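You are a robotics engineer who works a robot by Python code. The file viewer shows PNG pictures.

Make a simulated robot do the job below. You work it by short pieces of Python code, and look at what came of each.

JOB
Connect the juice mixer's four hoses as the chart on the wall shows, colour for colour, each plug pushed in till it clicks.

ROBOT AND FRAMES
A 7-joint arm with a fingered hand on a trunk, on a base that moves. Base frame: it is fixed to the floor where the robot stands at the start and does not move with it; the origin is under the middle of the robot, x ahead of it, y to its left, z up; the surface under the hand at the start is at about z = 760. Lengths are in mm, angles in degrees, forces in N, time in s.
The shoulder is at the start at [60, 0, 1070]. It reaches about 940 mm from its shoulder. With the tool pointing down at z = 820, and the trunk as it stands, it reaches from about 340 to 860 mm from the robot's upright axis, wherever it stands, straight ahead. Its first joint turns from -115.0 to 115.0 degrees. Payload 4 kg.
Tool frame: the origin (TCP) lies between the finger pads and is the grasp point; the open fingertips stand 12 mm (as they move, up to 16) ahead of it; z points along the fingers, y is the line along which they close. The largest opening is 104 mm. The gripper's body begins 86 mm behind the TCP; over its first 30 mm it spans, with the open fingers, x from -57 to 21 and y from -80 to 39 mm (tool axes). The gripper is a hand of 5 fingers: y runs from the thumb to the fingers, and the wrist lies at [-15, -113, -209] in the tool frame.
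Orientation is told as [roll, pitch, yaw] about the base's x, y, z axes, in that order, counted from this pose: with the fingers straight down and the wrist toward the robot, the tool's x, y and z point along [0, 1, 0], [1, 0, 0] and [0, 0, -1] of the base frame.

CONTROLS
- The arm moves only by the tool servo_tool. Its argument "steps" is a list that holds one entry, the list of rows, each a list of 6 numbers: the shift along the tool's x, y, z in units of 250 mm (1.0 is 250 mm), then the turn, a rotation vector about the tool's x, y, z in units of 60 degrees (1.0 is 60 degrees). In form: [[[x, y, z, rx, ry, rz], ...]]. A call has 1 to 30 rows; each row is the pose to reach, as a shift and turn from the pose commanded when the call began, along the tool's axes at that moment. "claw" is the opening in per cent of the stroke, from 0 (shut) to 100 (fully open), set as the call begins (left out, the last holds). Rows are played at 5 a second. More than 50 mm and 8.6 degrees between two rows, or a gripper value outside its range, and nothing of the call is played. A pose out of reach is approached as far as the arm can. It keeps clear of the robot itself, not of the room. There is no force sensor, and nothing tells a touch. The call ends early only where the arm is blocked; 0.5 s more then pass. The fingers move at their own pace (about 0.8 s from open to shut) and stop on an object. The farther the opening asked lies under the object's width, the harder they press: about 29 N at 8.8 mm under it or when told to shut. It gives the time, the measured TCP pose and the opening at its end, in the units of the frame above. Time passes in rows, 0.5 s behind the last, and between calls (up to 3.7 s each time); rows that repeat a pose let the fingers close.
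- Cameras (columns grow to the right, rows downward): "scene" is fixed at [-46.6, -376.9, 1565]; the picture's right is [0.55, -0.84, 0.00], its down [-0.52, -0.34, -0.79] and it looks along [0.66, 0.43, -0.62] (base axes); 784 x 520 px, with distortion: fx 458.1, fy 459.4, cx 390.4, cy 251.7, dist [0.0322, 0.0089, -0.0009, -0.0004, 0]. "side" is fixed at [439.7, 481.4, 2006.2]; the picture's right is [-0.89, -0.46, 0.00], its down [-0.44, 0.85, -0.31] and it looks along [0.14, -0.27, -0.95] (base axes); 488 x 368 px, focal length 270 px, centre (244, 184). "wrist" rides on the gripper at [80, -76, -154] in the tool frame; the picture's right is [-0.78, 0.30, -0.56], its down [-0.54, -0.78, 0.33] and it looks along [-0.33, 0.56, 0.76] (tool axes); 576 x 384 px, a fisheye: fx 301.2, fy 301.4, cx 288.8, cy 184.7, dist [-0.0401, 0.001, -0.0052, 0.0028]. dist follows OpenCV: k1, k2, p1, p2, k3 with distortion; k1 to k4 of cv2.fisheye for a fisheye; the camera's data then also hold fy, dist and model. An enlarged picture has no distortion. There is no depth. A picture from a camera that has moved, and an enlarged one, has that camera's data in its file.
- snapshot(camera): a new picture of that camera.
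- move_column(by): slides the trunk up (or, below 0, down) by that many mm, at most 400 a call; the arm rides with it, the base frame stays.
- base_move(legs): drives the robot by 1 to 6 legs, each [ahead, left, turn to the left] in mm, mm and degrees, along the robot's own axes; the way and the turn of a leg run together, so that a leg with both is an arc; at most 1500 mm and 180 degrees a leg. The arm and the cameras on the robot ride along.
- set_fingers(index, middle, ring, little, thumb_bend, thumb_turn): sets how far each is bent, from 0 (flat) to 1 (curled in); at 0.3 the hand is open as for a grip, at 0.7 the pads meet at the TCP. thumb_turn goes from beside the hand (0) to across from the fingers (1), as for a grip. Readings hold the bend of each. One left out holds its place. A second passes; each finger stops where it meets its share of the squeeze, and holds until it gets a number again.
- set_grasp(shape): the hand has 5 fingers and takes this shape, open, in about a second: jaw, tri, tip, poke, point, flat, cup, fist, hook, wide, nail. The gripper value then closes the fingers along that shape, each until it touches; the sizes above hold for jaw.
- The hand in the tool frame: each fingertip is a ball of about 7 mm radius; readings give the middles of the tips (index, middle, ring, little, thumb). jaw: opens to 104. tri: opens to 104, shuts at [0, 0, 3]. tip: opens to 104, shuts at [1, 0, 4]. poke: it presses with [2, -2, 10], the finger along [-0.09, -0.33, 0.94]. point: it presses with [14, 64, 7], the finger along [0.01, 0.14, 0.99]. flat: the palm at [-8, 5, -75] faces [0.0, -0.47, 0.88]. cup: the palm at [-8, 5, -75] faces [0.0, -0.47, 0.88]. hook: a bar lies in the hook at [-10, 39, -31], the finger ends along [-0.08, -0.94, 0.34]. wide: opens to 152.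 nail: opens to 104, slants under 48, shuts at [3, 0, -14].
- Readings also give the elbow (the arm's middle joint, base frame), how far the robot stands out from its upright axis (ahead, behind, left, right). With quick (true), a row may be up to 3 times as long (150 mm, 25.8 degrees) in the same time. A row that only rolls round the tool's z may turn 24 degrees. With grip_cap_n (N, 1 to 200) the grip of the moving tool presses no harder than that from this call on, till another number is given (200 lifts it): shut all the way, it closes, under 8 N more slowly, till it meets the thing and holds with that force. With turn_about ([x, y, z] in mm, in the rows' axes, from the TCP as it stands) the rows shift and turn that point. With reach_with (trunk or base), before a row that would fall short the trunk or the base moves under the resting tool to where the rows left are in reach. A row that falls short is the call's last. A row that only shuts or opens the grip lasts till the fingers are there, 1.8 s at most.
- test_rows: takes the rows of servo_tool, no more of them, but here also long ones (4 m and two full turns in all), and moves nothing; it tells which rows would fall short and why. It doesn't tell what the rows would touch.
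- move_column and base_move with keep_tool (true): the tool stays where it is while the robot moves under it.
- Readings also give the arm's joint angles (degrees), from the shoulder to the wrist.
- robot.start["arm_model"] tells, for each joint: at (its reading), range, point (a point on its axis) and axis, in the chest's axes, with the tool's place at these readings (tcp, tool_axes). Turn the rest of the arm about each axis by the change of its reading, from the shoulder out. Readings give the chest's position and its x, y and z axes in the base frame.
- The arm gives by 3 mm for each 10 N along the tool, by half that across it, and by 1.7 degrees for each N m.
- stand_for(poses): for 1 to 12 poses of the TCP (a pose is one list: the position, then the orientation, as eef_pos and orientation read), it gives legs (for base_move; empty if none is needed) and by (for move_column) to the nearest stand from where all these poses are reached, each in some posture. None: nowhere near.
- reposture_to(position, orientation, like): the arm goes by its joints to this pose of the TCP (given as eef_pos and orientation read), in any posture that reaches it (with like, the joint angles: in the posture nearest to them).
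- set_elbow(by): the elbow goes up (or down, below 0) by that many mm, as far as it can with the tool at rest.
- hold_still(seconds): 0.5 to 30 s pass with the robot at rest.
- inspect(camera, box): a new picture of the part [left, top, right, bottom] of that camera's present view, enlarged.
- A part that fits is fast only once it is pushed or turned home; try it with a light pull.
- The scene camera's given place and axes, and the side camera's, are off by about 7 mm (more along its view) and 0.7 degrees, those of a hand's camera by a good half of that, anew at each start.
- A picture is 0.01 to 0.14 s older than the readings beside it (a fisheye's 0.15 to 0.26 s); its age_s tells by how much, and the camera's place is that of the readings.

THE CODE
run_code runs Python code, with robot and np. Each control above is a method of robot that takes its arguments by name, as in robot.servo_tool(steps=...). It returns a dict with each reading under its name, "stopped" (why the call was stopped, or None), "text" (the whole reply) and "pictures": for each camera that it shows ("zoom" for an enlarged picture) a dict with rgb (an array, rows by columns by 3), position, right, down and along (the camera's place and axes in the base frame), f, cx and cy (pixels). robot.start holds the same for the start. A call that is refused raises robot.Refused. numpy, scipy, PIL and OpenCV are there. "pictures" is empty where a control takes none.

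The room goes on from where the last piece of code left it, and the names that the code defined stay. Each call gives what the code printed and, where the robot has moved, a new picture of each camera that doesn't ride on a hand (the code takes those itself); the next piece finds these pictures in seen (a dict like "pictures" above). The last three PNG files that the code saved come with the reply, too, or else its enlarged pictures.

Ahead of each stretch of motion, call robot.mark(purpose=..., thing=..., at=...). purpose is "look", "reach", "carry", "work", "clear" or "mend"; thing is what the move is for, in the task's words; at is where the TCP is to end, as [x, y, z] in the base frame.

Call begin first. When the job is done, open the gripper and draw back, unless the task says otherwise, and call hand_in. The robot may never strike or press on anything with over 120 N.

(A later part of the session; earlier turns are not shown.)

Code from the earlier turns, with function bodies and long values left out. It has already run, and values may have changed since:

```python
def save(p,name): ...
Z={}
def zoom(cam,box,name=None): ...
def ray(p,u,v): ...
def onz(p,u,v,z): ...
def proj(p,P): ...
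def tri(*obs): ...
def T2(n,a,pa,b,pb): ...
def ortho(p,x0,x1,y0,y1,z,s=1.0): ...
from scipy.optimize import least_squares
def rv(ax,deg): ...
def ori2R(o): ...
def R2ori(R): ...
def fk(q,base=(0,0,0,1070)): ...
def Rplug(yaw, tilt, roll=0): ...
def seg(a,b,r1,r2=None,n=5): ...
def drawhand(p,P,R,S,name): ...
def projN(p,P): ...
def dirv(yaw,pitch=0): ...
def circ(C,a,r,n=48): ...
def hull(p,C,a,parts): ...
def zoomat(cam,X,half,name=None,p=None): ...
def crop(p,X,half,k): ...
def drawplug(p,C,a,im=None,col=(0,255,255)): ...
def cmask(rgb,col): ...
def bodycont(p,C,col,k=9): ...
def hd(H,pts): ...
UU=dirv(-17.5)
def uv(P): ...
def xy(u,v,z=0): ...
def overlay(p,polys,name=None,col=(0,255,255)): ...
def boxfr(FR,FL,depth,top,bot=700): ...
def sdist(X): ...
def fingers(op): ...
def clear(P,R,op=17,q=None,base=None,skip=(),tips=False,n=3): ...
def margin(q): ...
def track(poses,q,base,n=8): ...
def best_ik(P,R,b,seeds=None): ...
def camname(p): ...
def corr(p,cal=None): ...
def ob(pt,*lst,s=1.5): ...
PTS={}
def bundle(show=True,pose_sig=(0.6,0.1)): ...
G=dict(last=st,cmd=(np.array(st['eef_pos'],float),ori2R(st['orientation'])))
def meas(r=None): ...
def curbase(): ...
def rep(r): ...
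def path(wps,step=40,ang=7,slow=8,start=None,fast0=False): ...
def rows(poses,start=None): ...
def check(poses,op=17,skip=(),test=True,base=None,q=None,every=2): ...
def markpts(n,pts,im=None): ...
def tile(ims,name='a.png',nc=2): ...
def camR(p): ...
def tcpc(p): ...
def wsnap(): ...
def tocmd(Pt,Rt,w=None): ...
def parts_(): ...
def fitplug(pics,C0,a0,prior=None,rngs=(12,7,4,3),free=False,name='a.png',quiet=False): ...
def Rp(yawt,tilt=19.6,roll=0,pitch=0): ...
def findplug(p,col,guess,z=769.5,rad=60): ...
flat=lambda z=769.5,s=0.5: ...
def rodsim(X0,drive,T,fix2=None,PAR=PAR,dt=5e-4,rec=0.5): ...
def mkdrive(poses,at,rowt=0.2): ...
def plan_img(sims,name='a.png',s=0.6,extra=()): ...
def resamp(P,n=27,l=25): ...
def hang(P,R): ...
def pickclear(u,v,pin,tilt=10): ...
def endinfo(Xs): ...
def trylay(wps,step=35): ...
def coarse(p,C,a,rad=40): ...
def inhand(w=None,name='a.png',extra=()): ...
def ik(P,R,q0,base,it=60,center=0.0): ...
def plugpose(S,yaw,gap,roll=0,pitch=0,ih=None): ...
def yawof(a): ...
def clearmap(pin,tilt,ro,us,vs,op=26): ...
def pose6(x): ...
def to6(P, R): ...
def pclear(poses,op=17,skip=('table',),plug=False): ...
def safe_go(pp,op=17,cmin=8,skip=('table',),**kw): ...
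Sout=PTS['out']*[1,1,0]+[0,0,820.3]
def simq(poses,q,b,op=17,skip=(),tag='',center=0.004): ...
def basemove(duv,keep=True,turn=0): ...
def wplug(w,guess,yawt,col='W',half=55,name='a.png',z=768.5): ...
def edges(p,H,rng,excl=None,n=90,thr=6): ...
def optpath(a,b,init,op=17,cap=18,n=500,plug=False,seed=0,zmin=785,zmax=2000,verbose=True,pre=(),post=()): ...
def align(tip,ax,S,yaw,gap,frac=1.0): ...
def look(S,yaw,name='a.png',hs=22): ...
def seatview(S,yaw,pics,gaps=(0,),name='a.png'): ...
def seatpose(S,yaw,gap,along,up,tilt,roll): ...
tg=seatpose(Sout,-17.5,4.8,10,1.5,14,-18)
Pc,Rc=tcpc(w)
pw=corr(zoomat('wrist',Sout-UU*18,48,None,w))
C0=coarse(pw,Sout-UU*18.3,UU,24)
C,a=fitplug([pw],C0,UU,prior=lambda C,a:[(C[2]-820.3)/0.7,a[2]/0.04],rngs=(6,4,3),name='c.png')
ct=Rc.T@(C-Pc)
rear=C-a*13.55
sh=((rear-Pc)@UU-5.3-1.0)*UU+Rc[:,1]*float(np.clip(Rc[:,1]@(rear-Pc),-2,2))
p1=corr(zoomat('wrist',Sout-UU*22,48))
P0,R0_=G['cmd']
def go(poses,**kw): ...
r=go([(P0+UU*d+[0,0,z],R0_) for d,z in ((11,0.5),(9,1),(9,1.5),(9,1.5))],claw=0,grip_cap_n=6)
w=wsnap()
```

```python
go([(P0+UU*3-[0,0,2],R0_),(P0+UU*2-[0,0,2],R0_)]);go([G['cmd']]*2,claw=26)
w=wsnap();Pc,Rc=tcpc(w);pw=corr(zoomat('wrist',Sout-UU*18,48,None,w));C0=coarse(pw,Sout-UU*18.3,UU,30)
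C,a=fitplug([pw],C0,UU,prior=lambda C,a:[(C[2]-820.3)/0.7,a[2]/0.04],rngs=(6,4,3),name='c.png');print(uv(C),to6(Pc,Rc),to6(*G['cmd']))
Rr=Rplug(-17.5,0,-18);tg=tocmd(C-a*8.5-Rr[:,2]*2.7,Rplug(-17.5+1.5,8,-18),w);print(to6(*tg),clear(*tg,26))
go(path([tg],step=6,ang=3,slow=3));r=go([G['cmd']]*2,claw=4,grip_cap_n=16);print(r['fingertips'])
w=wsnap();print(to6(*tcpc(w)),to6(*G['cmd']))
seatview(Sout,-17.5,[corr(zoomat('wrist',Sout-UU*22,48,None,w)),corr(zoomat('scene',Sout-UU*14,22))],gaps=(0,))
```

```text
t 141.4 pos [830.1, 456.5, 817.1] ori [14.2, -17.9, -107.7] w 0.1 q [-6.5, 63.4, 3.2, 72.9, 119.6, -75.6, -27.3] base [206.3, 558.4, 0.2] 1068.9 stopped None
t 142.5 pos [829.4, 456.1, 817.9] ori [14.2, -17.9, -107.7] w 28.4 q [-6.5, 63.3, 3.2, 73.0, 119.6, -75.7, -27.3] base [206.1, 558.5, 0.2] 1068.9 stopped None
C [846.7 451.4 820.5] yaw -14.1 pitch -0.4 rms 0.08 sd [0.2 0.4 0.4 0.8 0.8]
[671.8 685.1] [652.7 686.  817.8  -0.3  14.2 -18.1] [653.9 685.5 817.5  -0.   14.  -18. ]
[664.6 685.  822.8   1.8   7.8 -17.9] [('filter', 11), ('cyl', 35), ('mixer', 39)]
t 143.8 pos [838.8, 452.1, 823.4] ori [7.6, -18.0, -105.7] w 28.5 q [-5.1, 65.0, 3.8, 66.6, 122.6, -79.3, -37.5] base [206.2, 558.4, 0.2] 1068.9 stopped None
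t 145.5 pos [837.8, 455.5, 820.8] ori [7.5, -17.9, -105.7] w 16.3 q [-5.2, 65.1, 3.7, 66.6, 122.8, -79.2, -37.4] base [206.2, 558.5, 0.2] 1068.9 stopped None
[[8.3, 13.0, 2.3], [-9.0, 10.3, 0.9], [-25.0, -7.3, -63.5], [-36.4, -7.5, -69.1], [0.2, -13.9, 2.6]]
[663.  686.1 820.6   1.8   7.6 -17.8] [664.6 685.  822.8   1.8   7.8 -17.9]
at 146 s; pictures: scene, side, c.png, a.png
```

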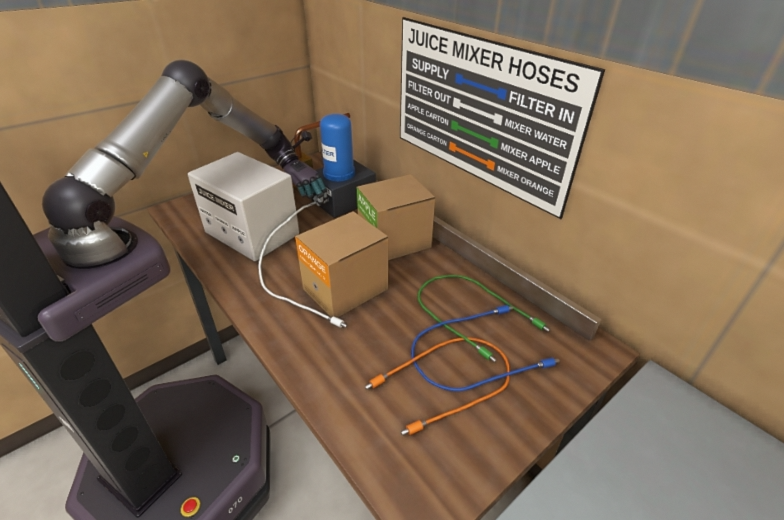

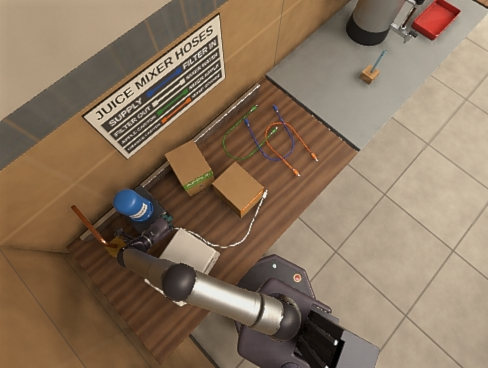

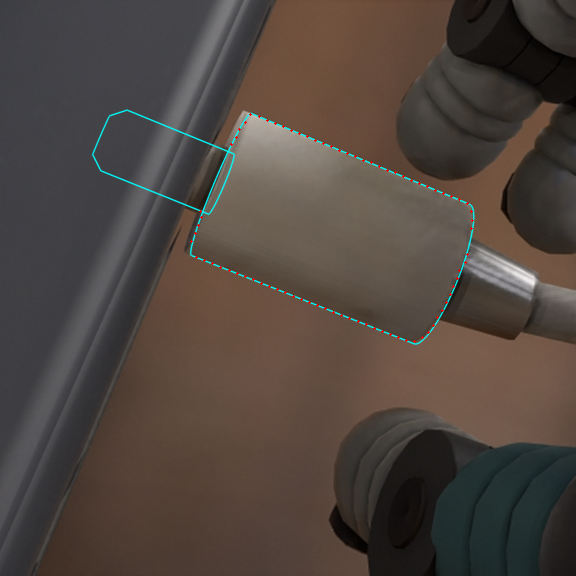

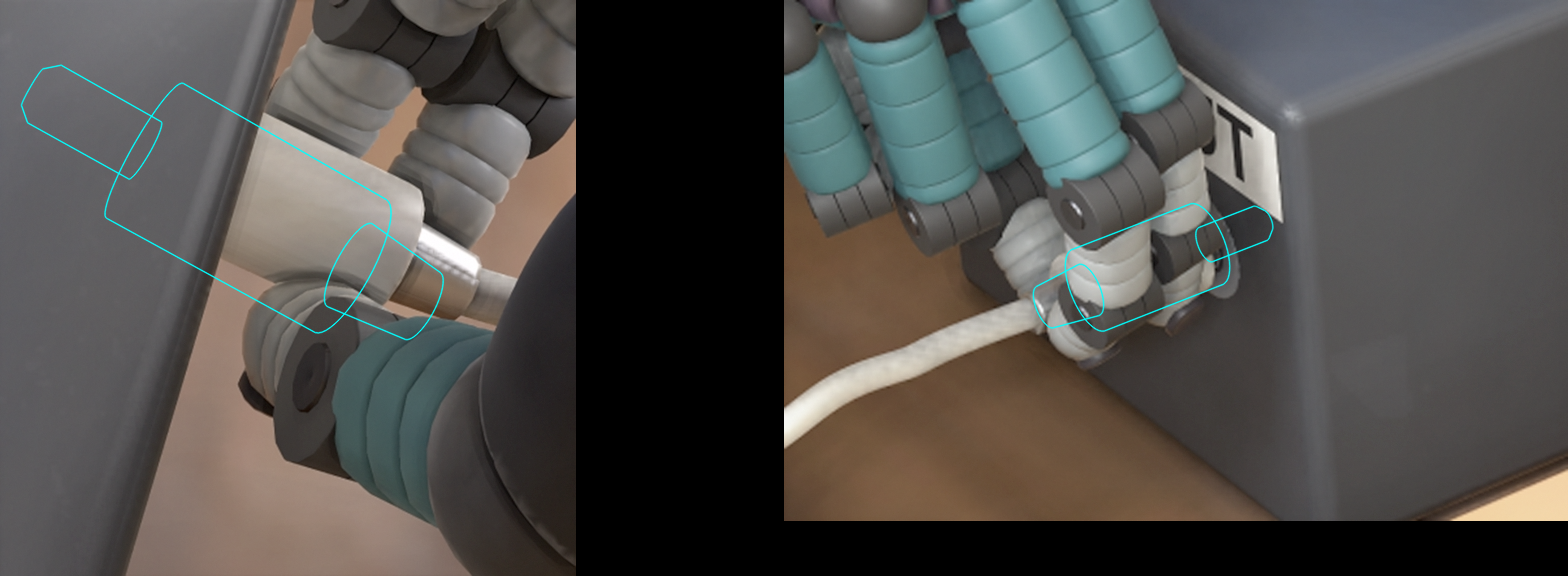

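```python
P1,R1=G['cmd'];P1=P1+xy(0,1.5,-2.4)
seq=[(1,0,0),(4,0,0),(7,0,0),(9,1.5,0),(10,0,1.5),(10.5,-1.5,0),(10.5,0,-1.5),(10.5,0,0)]
r=go([(P1+xy(*s),R1) for s in seq]);print(r['fingertips']);w=wsnap();print(to6(*tcpc(w)),to6(*G['cmd']))
seatview(Sout,-17.5,[corr(zoomat('wrist',Sout-UU*22,48,None,w)),corr(zoomat('scene',Sout-UU*14,22))],gaps=(0,))
```

```text
t 147.2 pos [841.0, 453.9, 818.2] ori [7.1, -18.1, -106.1] w 15.2 q [-4.9, 66.7, 3.9, 63.9, 123.1, -80.3, -38.7] base [206.0, 558.5, 0.2] 1067.6 stopped None
!! off by 9.750669953138498
[[8.2, 11.8, 4.8], [-9.3, 12.7, 2.3], [-24.4, -4.0, -66.6], [-36.2, -6.5, -70.9], [-3.4, -13.3, 2.3]]
[665.5 685.3 817.8   1.4   7.1 -18.1] [675.1 686.5 820.4   1.8   7.8 -17.9]
at 147 s; pictures: scene, side, a.png
```

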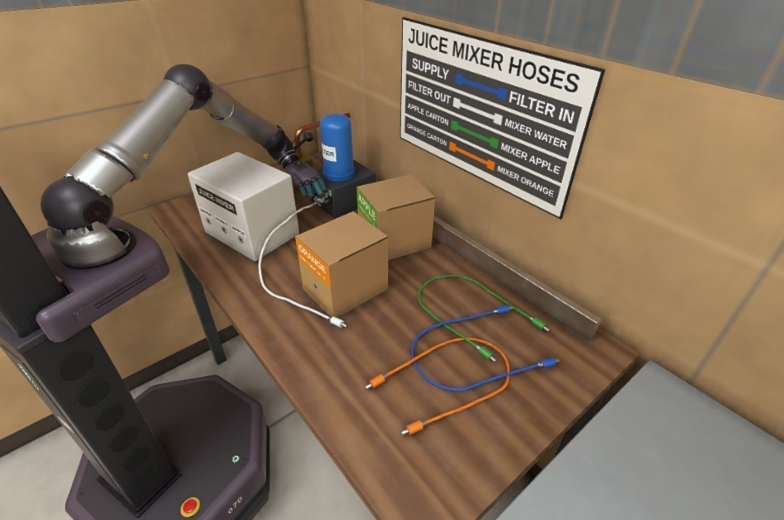

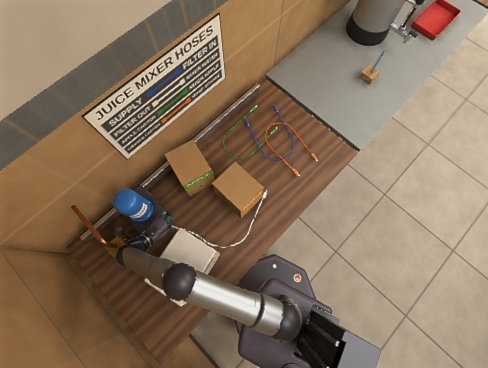

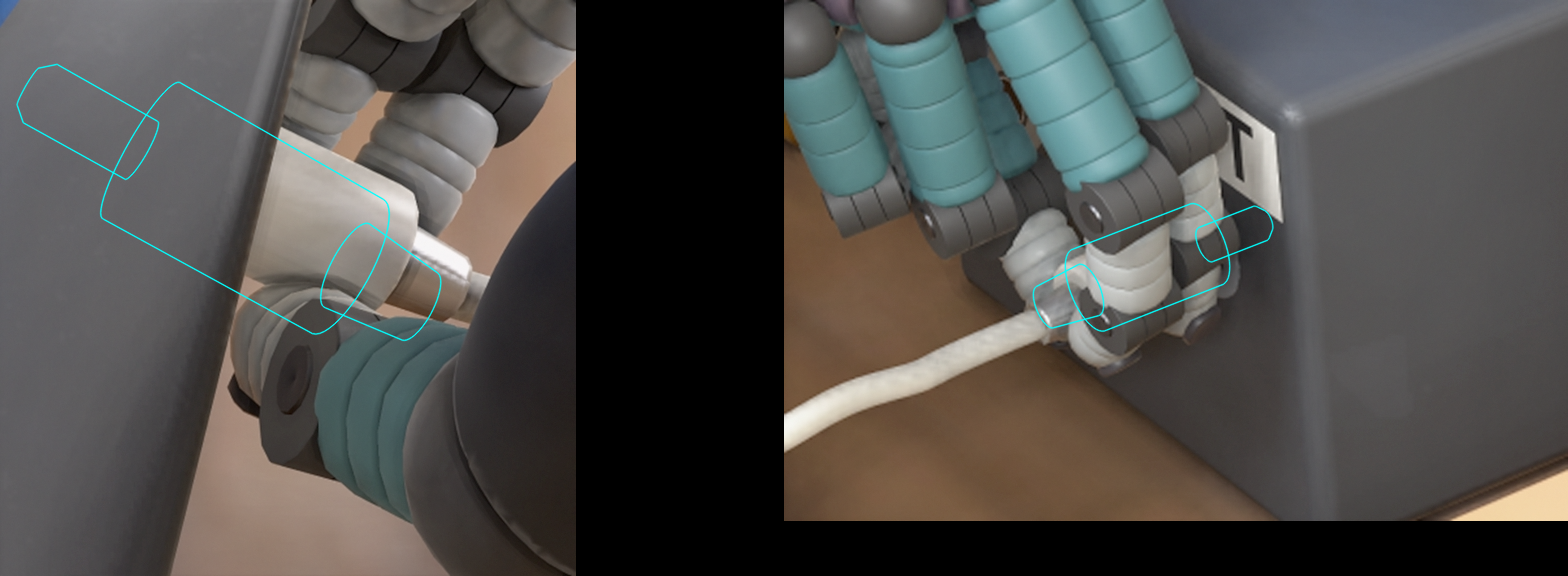

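```python
r=go([(P1+xy(*s),R1) for s in [(6,0,0),(2,0,-0.5),(-1,0,-0.5),(-3,0,-0.5),(-4.5,0,-0.5)]]);print(r['fingertips']);w=wsnap();print(to6(*tcpc(w)),to6(*G['cmd']))
seatview(Sout,-17.5,[corr(zoomat('wrist',Sout-UU*22,48,None,w)),corr(zoomat('scene',Sout-UU*14,22))],gaps=(0,4.8))
```

```text
t 148.6 pos [837.4, 456.3, 817.0] ori [7.6, -17.8, -105.6] w 12.4 q [-5.2, 65.2, 4.0, 67.2, 122.4, -78.8, -36.7] base [206.3, 558.4, 0.2] 1068.5 stopped None
[[8.9, 11.9, 4.1], [-9.1, 9.2, 2.4], [-24.4, -4.0, -66.6], [-36.2, -6.5, -70.9], [2.6, -10.9, 1.7]]
[661.8 685.7 816.8   1.8   7.7 -17.8] [660.1 686.5 819.9   1.8   7.8 -17.9]
at 149 s; pictures: scene, side, a.png
```

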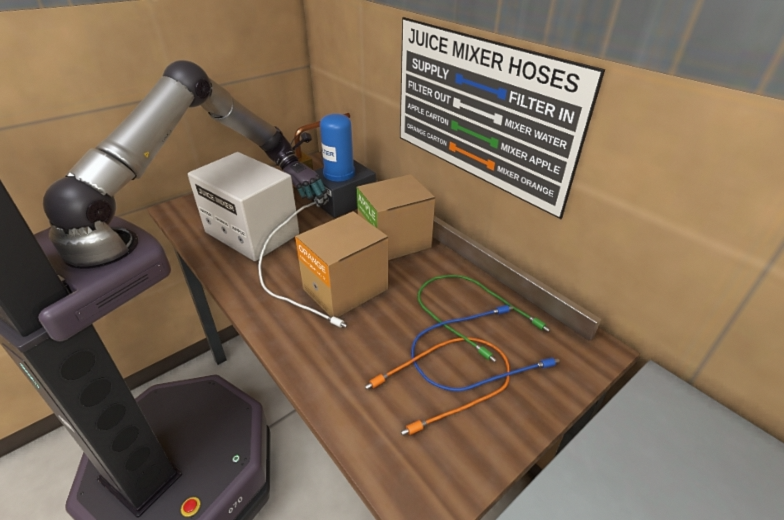

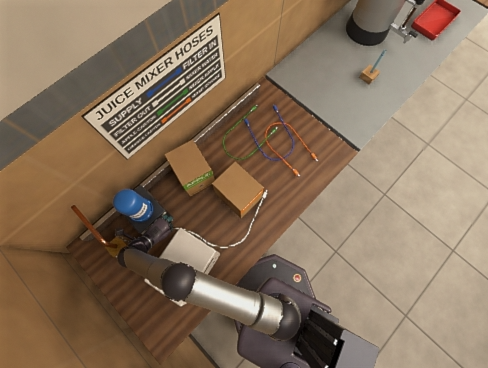

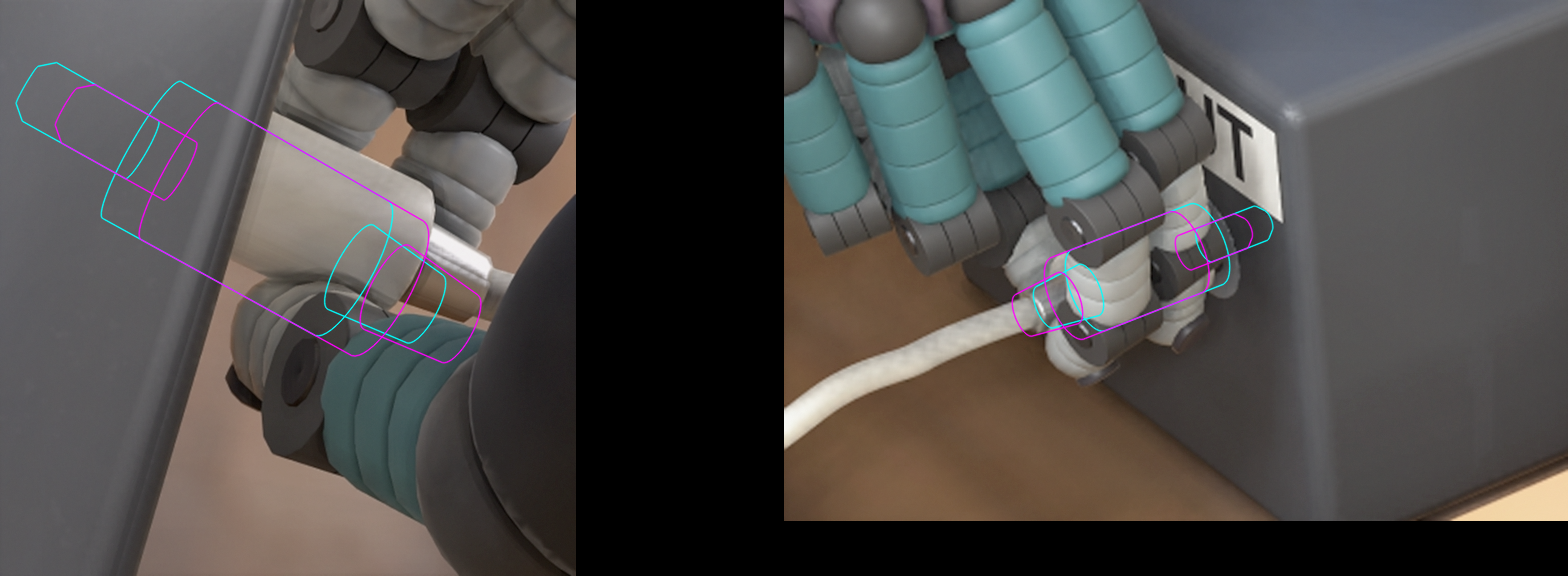

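```python
P2=P1+xy(-2,-0.5,-3.5)
r=go([(P2,R1)]*3,claw=4,grip_cap_n=5);w=wsnap();print(r['fingertips'],to6(*tcpc(w)),to6(*G['cmd']));p1=corr(zoomat('wrist',Sout-UU*22,48,None,w))
r=go([(P2-UU*d,R1) for d in (1.5,3,4.5,6)]);print(r['fingertips']);w=wsnap();print(to6(*tcpc(w)),to6(*G['cmd']))
seatview(Sout,-17.5,[p1,corr(zoomat('wrist',Sout-UU*22,48,None,w)),corr(zoomat('scene',Sout-UU*14,22))],gaps=(0,4.8))
```

```text
t 149.9 pos [836.6, 455.7, 815.9] ori [7.7, -17.9, -105.8] w 11.8 q [-5.1, 65.6, 4.0, 66.6, 122.4, -79.2, -36.8] base [206.1, 558.4, 0.2] 1068.1 stopped None
[[8.9, 11.9, 4.1], [-9.1, 10.3, 2.0], [-25.1, -5.3, -65.5], [-36.2, -6.5, -70.9], [-1.9, -11.4, 2.0]] [661.1 686.2 816.3   1.7   7.6 -18. ] [662.6 686.  816.9   1.8   7.8 -17.9]
t 151.7 pos [829.7, 457.6, 817.4] ori [7.5, -18.0, -105.7] w 10.4 q [-5.3, 64.8, 4.1, 68.5, 122.4, -78.8, -35.9] base [206.2, 558.4, 0.2] 1068.1 stopped None
[[9.7, 11.8, 3.5], [-8.9, 10.4, 3.2], [-25.6, -6.1, -61.9], [-36.9, -6.9, -67.2], [-1.7, -11.3, 2.0]]
[654.4 686.3 815.8   1.8   7.6 -17.9] [656.6 686.  816.9   1.8   7.8 -17.9]
at 152 s; pictures: scene, side, a.png
```

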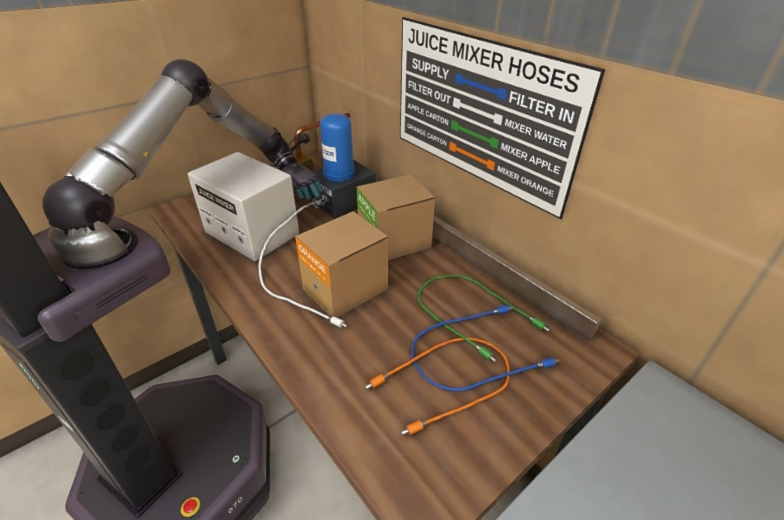

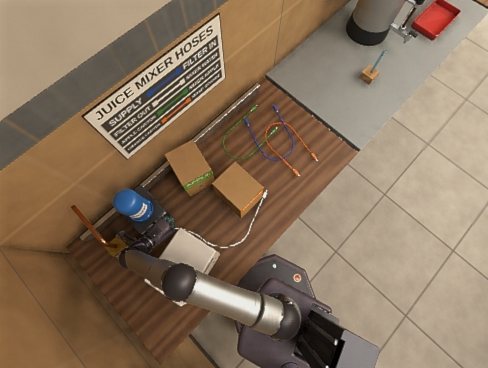

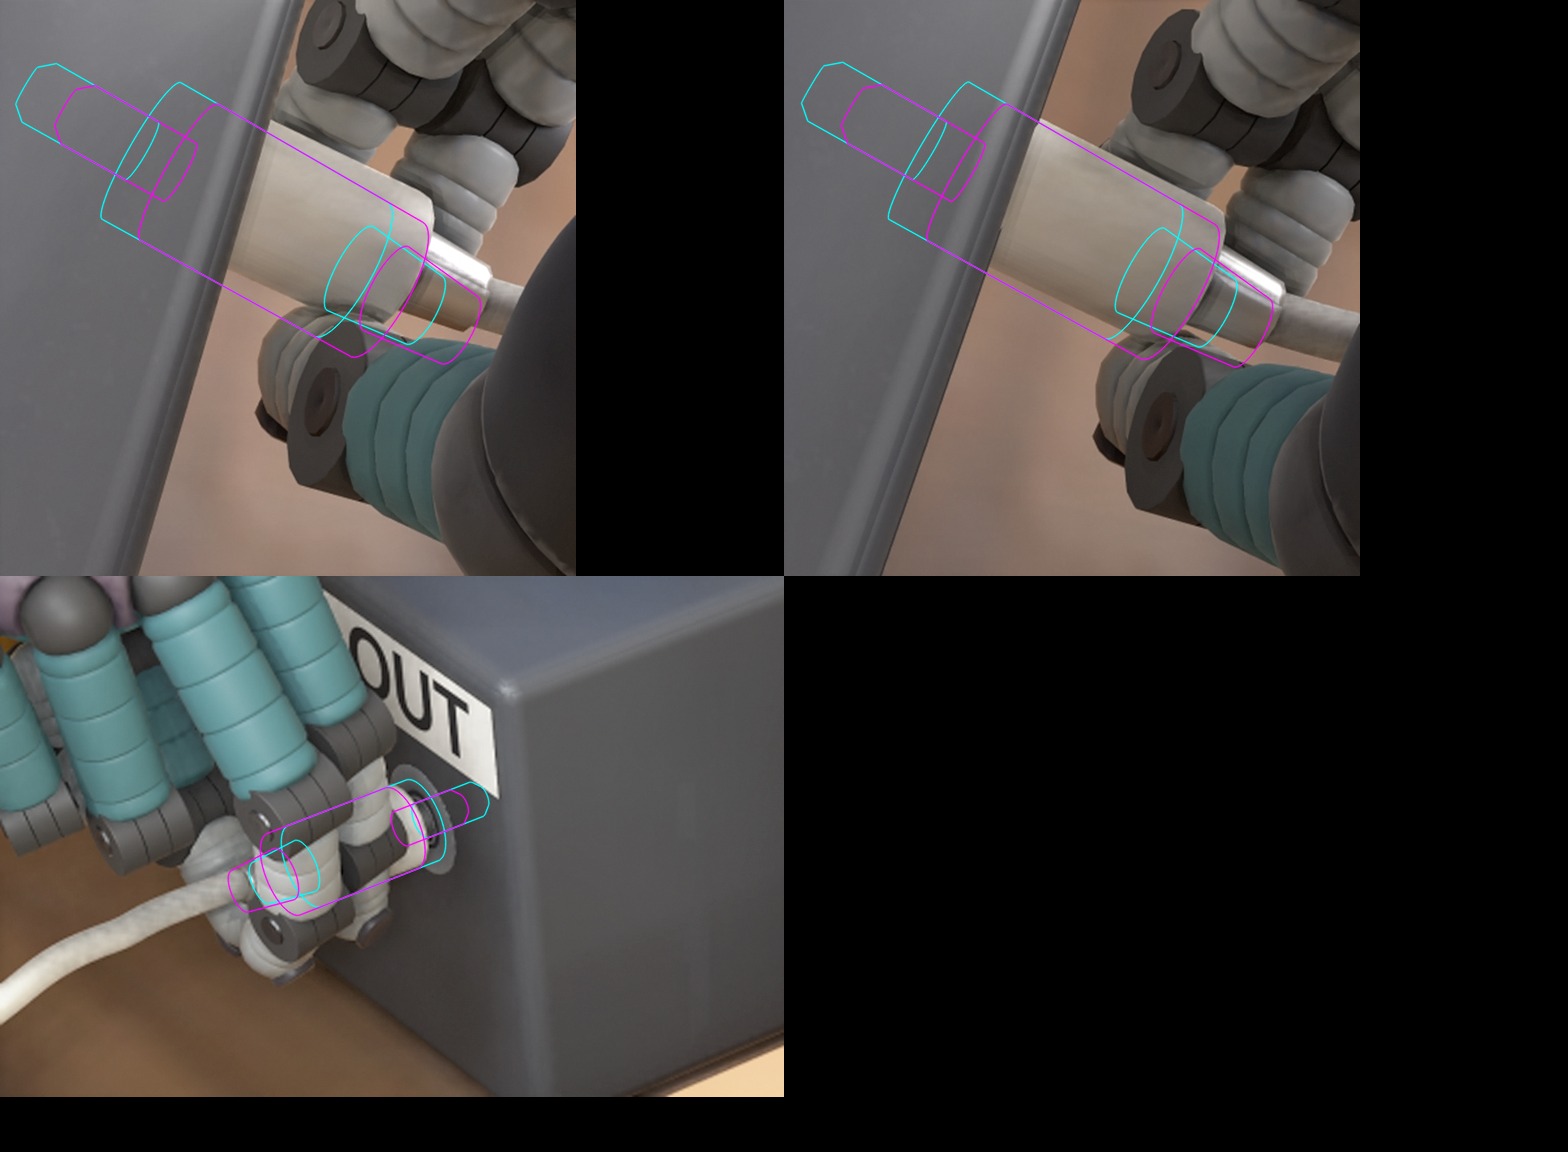

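```python
FK=np.array([4.5,0,3.2]);FD=np.array([9.3,23.8,0.8])
def forkpose(rear,yaw,tilt,roll,back=5.9):
    A=dirv(yaw);Rr=Rplug(yaw,0,roll)
    f=lambda psi:(Rr@rv([0,0,1],psi)@rv([0,1,0],tilt)@FD)@A
    psi=least_squares(lambda x:f(x[0]),[20.]).x[0];R=Rr@rv([0,0,1],psi)@rv([0,1,0],tilt)
    return np.array(rear)-A*back-R@FK,R
go([G['cmd']]*2,claw=27,grip_cap_n=25)
w=wsnap();Pc,Rc=tcpc(w);pw=corr(zoomat('wrist',Sout-UU*22,48,None,w));ps=corr(zoomat('scene',Sout-UU*14,22))
C,a=fitplug([pw],coarse(pw,Sout-UU*18.3,dirv(-14),30),dirv(-14),prior=lambda C,a:[(C[2]-820.5)/0.7,a[2]/0.04,((C-Sout)@UU+18.2)/1.5],rngs=(6,4,3),name='c.png');print(uv(C),to6(Pc,Rc))
rear=C-a*13.55;ideal=Sout+UU*((rear-Sout)@UU);aim=(rear+ideal)/2;print(uv(rear),uv(ideal))
for t,ro in [(20,-22),(24,-22),(24,-16),(20,-28)]:
    fp=forkpose(aim,-17.5,t,ro);print(t,ro,to6(*fp),clear(*fp,26),clear(fp[0]+UU*12,fp[1],10))
```

```text
t 153.2 pos [831.1, 457.8, 817.3] ori [7.5, -18.0, -105.7] w 27.3 q [-5.3, 64.7, 4.1, 68.5, 122.4, -78.9, -35.9] base [206.2, 558.5, 0.2] 1068.1 stopped None
C [847.6 451.7 820.2] yaw -13.3 pitch -0.3 rms 0.07 sd [0.4 0.4 0.5 1.4 1.4]
[672.6 685.7] [655.3 686.4 816.7   1.8   7.6 -18. ]
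[659.1 684.7] [659.1 687.9]
20 -22 [648.2 688.6 820.9 -22.2  28.1 -20.5] [('mixer', 15), ('filter', 26), ('pipe', 43)] [('filter', 14), ('mixer', 26), ('pipe', 40)]
24 -22 [648.1 688.5 820.6 -21.8  32.  -20.6] [('mixer', 10), ('filter', 28), ('pipe', 43)] [('filter', 18), ('mixer', 22), ('pipe', 38)]
24 -16 [648.1 688.4 820.8 -21.1  29.7 -15. ] [('mixer', 9), ('filter', 28), ('cyl', 47)] [('filter', 18), ('mixer', 20), ('cyl', 40)]
20 -28 [648.2 688.7 820.7 -23.2  30.7 -26. ] [('mixer', 15), ('filter', 26), ('pipe', 29)] [('filter', 14), ('pipe', 26), ('mixer', 27)]
at 153 s; pictures: scene, side, c.png
```

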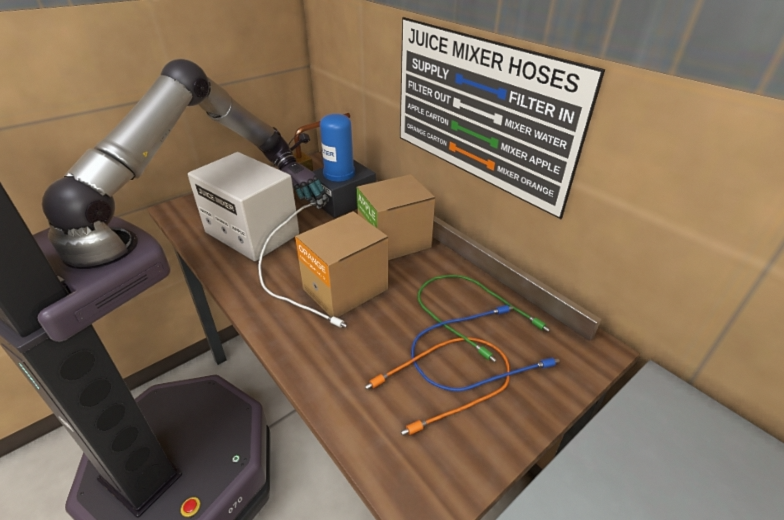

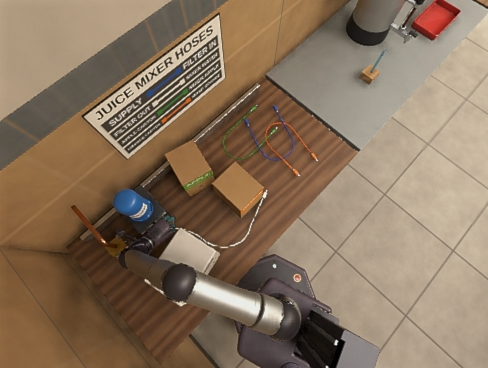

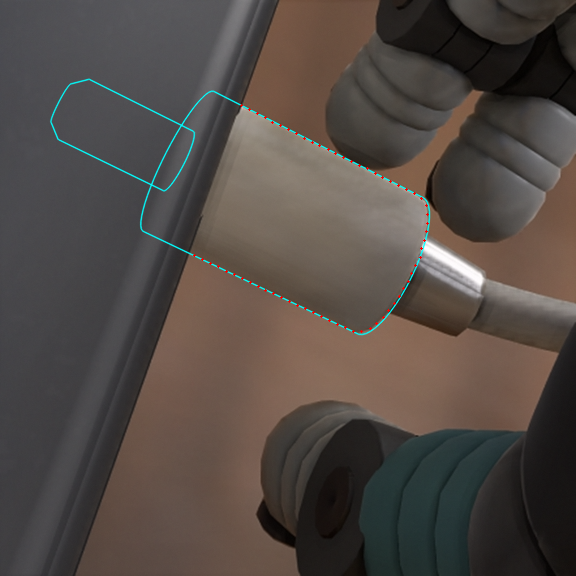

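```python
fp=forkpose(aim,-17.5,18,-22,7.5);tg=(fp[0]+xy(1.3,0,0),fp[1]);print(to6(*tg))
go(path([tg],step=6,ang=6,slow=3));r=go([G['cmd']]*2,claw=8,grip_cap_n=25);w=wsnap();print(r['fingertips'],to6(*tcpc(w)))
p1=corr(zoomat('wrist',Sout-UU*24,48,None,w));p2=corr(zoomat('scene',Sout-UU*14,22))
P3,R3=G['cmd'];r=go([(P3+UU*d,R3) for d in (3,6,9,12)]);w=wsnap();print(r['fingertips'],to6(*tcpc(w)),to6(*G['cmd']))
seatview(Sout,-17.5,[p1,p2,corr(zoomat('wrist',Sout-UU*24,48,None,w)),corr(zoomat('scene',Sout-UU*14,22))],gaps=(0,4.8))
```

```text
[648.  688.7 821.1 -22.4  26.2 -20.5]
t 155.0 pos [823.3, 462.7, 821.4] ori [26.1, -20.6, -129.8] w 27.3 q [-9.9, 70.4, 0.5, 61.4, 126.9, -89.6, -13.9] base [206.2, 558.4, 0.2] 1068.1 stopped None
t 156.9 pos [822.8, 462.4, 821.4] ori [26.2, -20.7, -129.8] w 8.0 q [-9.8, 70.4, 0.5, 61.4, 127.0, -89.7, -14.0] base [206.2, 558.4, 0.2] 1068.1 stopped None
[[8.1, 9.6, 3.5], [-8.9, 12.1, 3.4], [-24.2, -5.8, -62.5], [-36.2, -7.0, -66.0], [-0.1, -9.4, 3.8]] [645.  689.3 822.1 -22.3  26.1 -20.6]
t 158.4 pos [830.6, 459.1, 821.1] ori [25.9, -20.8, -129.9] w 6.2 q [-9.3, 72.1, 0.6, 57.8, 126.8, -90.7, -15.9] base [206.1, 558.5, 0.2] 1068.2 stopped None
[[8.9, 12.1, 4.1], [-8.9, 12.1, 3.4], [-25.2, -6.8, -56.6], [-36.7, -8.4, -63.2], [-6.3, -8.4, 1.6]] [655.5 687.5 821.1 -22.3  25.8 -20.9] [660.  688.7 821.1 -22.4  26.2 -20.5]
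at 158 s; pictures: scene, side, a.png
```

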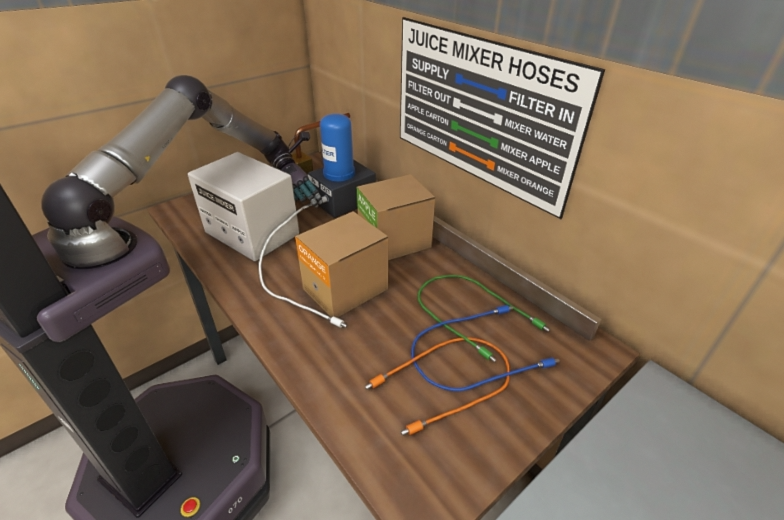

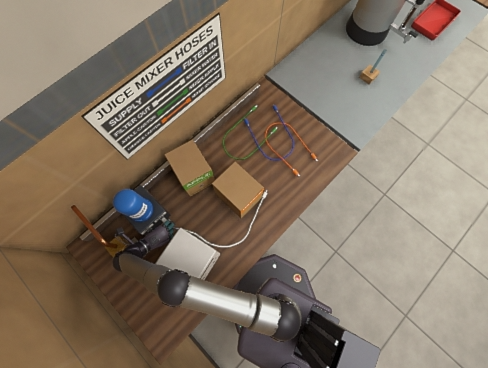

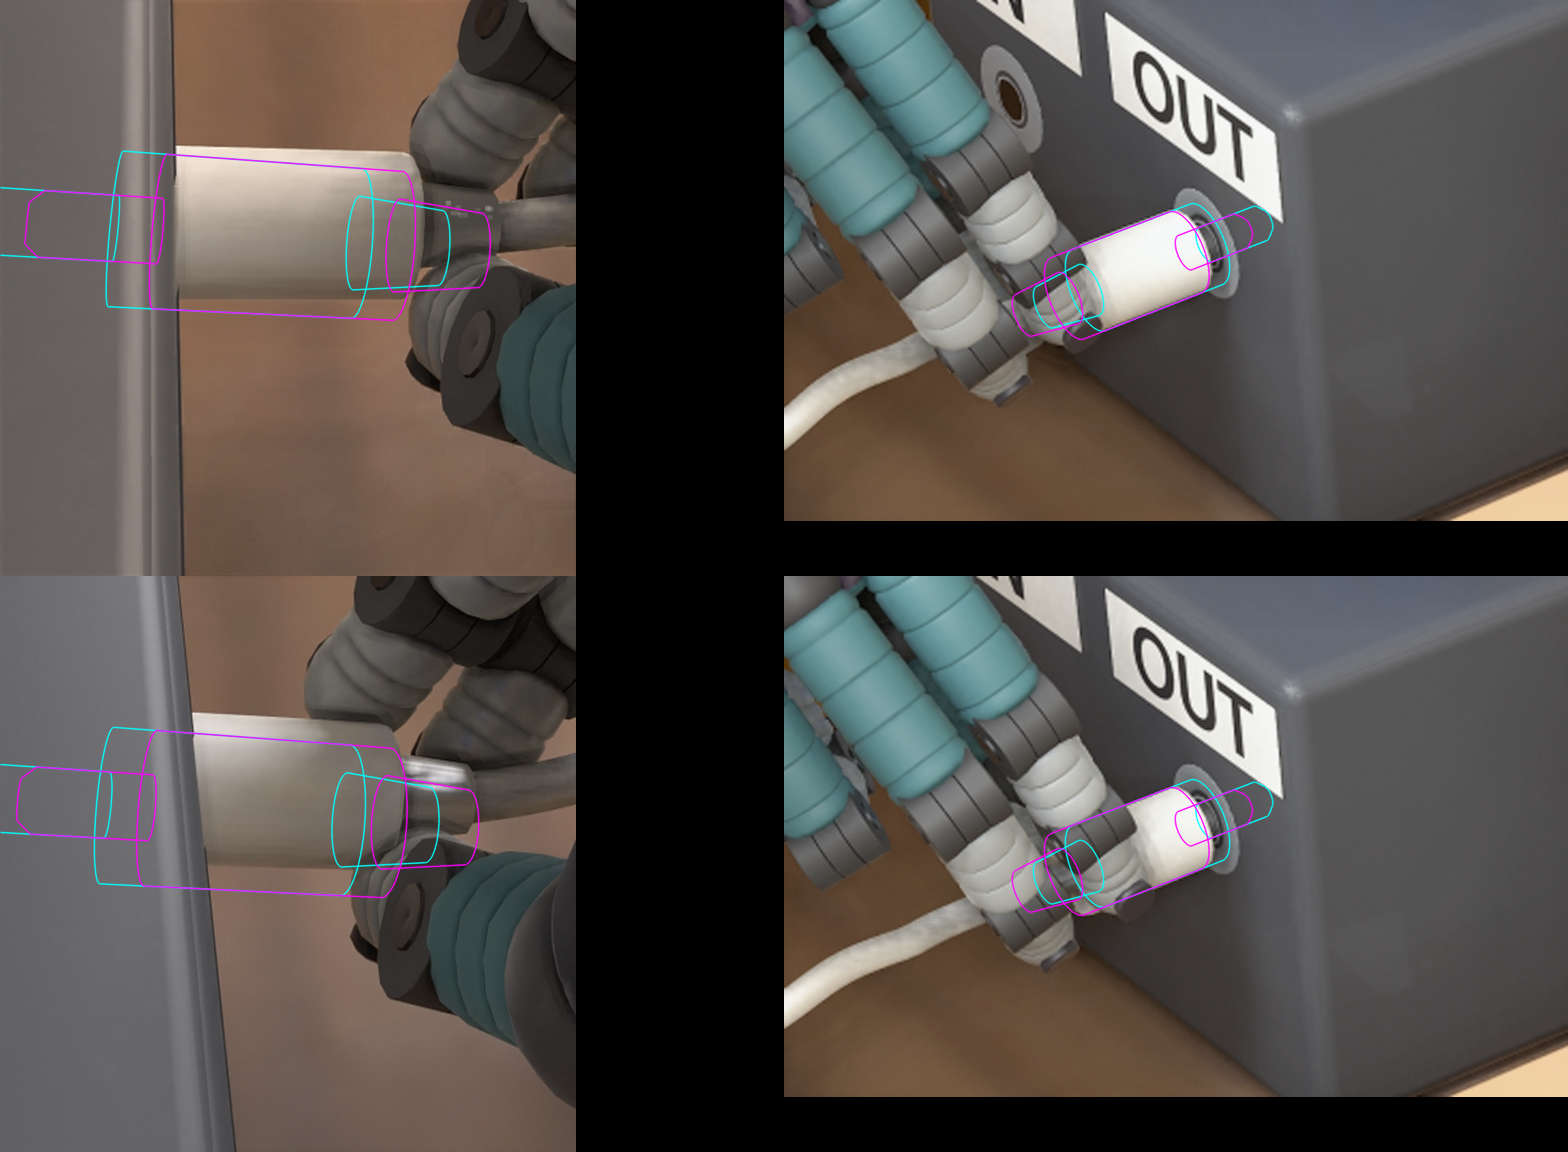

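```python
r=go([(P3+xy(*s),R3) for s in [(12,1.5,-1),(12.5,3,-2),(13,4.5,-3),(14,5,-3.3)]]);w=wsnap();print(r['fingertips'],to6(*tcpc(w)),to6(*G['cmd']))
seatview(Sout,-17.5,[corr(zoomat('wrist',Sout-UU*24,48,None,w)),corr(zoomat('scene',Sout-UU*14,22))],gaps=(0,4.8))
```

```text
t 159.8 pos [839.9, 461.5, 817.3] ori [26.2, -20.8, -130.0] w 6.0 q [-9.4, 73.3, 0.6, 55.8, 126.7, -91.3, -16.2] base [206.3, 558.3, 0.2] 1068.3 stopped None
[[9.0, 14.6, 4.9], [-9.1, 12.4, 4.2], [-25.2, -6.8, -56.6], [-36.7, -8.4, -63.2], [-2.5, -11.1, 3.2]] [661.8 692.1 816.7 -22.6  26.  -20.7] [662.  693.7 817.8 -22.4  26.2 -20.5]
at 160 s; pictures: scene, side, a.png
```

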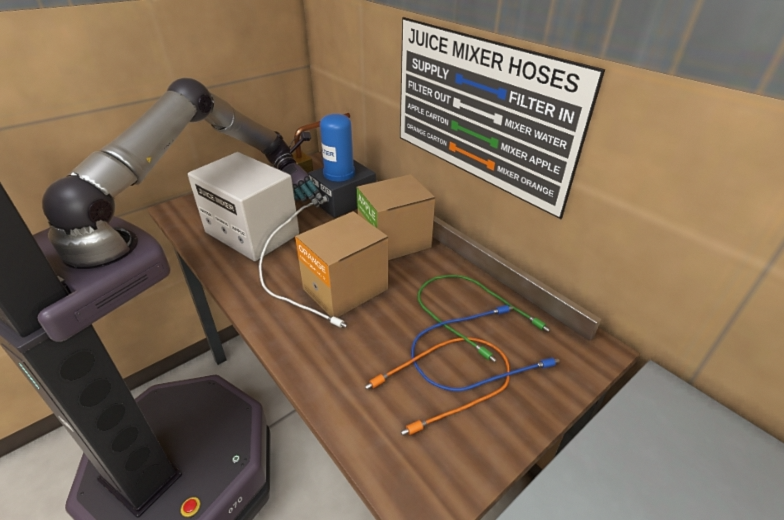

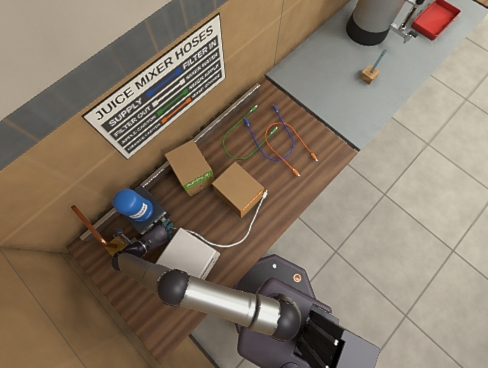

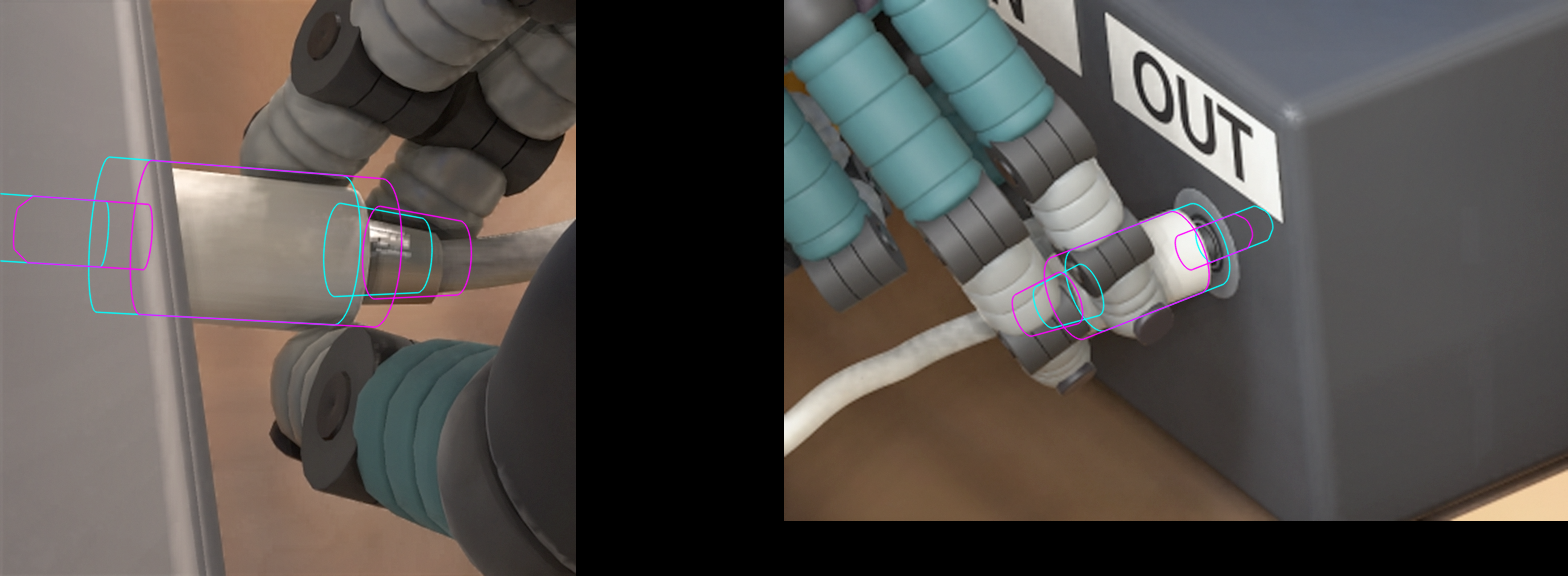

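```python
r=robot.snapshot(camera='wrist');w=r['pictures']['wrist'];print(r.get('fingertips'),to6(*tcpc(w)),to6(*G['cmd']))
seatview(Sout,-17.5,[corr(zoomat('wrist',Sout-UU*24,48,None,w)),corr(zoomat('scene',Sout-UU*14,22))],gaps=(0,4.8))
p=zoomat('scene',PTS['in'],10,'y');p=zoomat('scene',PTS['corange'],10,'x')
```

```text
None [661.8 692.1 816.7 -22.6  26.  -20.7] [662.  693.7 817.8 -22.4  26.2 -20.5]
at 160 s; pictures: a.png, y.png, x.png
```

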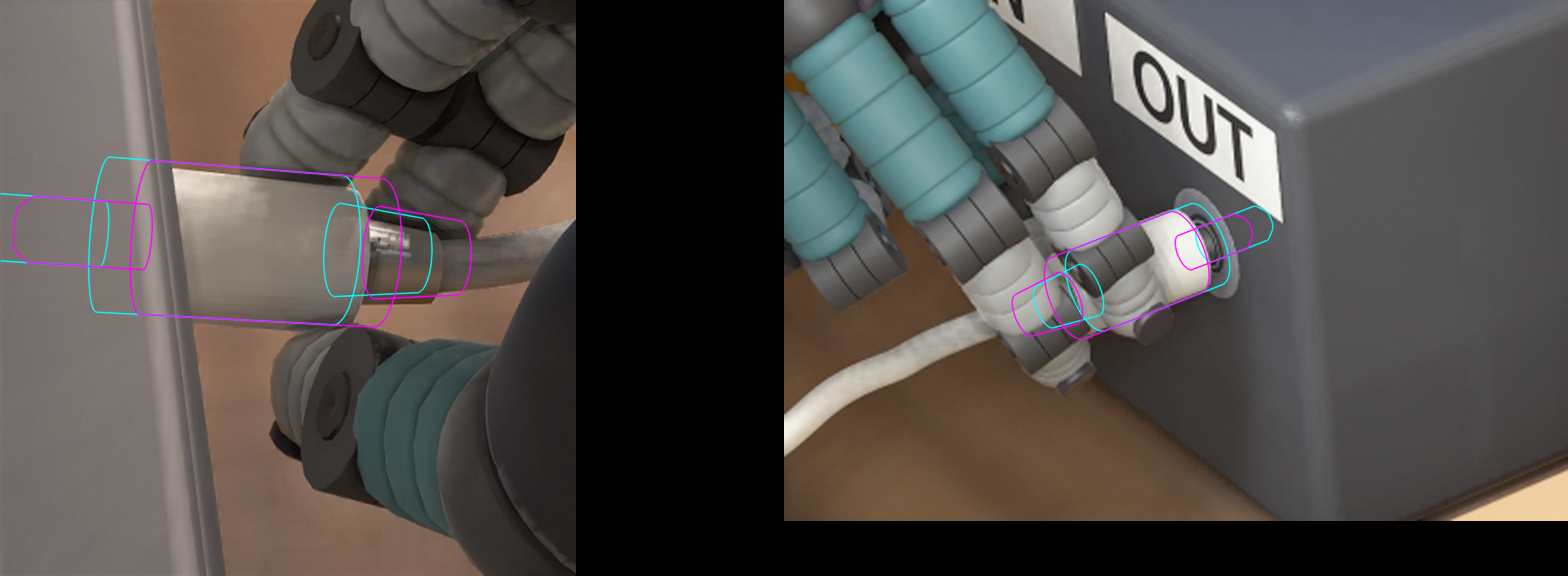

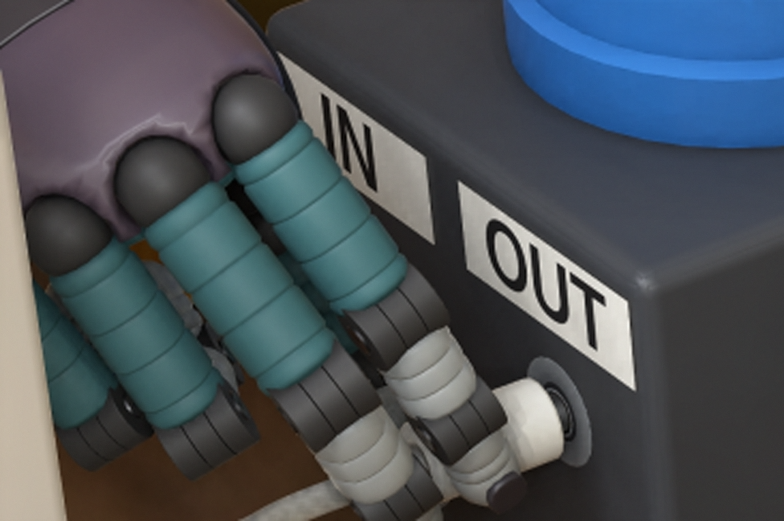

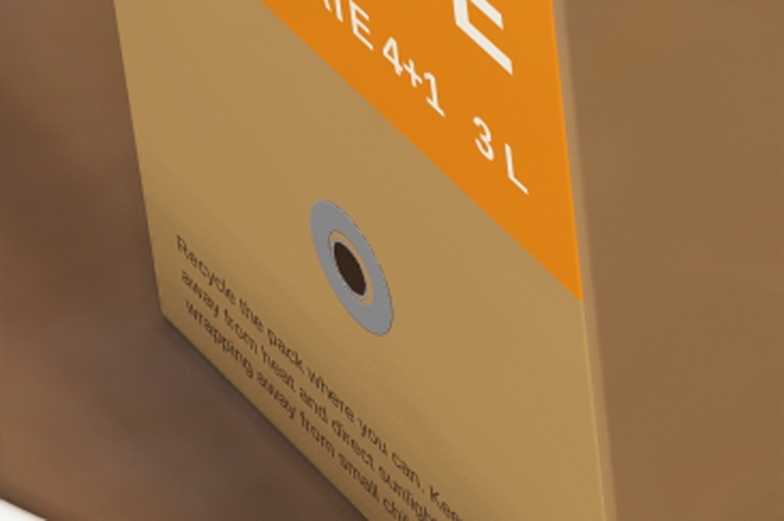

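```python
import inspect as _i
print(G.keys())
print(G['cmd'])
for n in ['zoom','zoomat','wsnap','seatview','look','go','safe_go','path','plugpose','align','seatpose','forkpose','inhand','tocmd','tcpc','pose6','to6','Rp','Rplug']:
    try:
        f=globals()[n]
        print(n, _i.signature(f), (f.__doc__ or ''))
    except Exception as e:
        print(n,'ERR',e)
p=robot.snapshot(camera='scene')
print(p['text'][:1500])
```

```text
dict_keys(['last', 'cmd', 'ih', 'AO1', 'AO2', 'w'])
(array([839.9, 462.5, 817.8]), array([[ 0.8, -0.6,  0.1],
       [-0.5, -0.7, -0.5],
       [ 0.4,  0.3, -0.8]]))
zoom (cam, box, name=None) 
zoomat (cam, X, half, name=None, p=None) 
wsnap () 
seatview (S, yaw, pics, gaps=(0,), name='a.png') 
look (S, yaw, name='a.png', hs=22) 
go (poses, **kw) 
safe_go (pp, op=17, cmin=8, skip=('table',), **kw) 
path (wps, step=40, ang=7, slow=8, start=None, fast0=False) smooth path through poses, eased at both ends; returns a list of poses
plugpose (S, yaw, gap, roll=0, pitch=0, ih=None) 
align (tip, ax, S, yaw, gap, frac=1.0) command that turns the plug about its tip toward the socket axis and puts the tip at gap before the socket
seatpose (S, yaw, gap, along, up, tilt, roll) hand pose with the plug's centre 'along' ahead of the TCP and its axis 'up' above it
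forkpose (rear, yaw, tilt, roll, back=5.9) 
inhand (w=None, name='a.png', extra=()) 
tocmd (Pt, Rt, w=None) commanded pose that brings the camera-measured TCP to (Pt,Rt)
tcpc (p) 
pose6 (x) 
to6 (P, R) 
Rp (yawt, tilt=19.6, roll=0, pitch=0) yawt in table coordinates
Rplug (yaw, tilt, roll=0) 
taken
at 160 s; pictures: none, as the robot has not moved
```

```python
ps=robot.snapshot(camera='scene')['pictures']['scene']
from PIL import Image
Image.fromarray(ps['rgb']).save('scene.png')
z=zoomat('scene',Sout,45,'z1.png')
w=robot.snapshot(camera='wrist')['pictures']['wrist']
Image.fromarray(w['rgb']).resize((1152,768)).save('w.png')
```

```text
at 160 s; pictures: scene.png, z1.png.png, w.png
```

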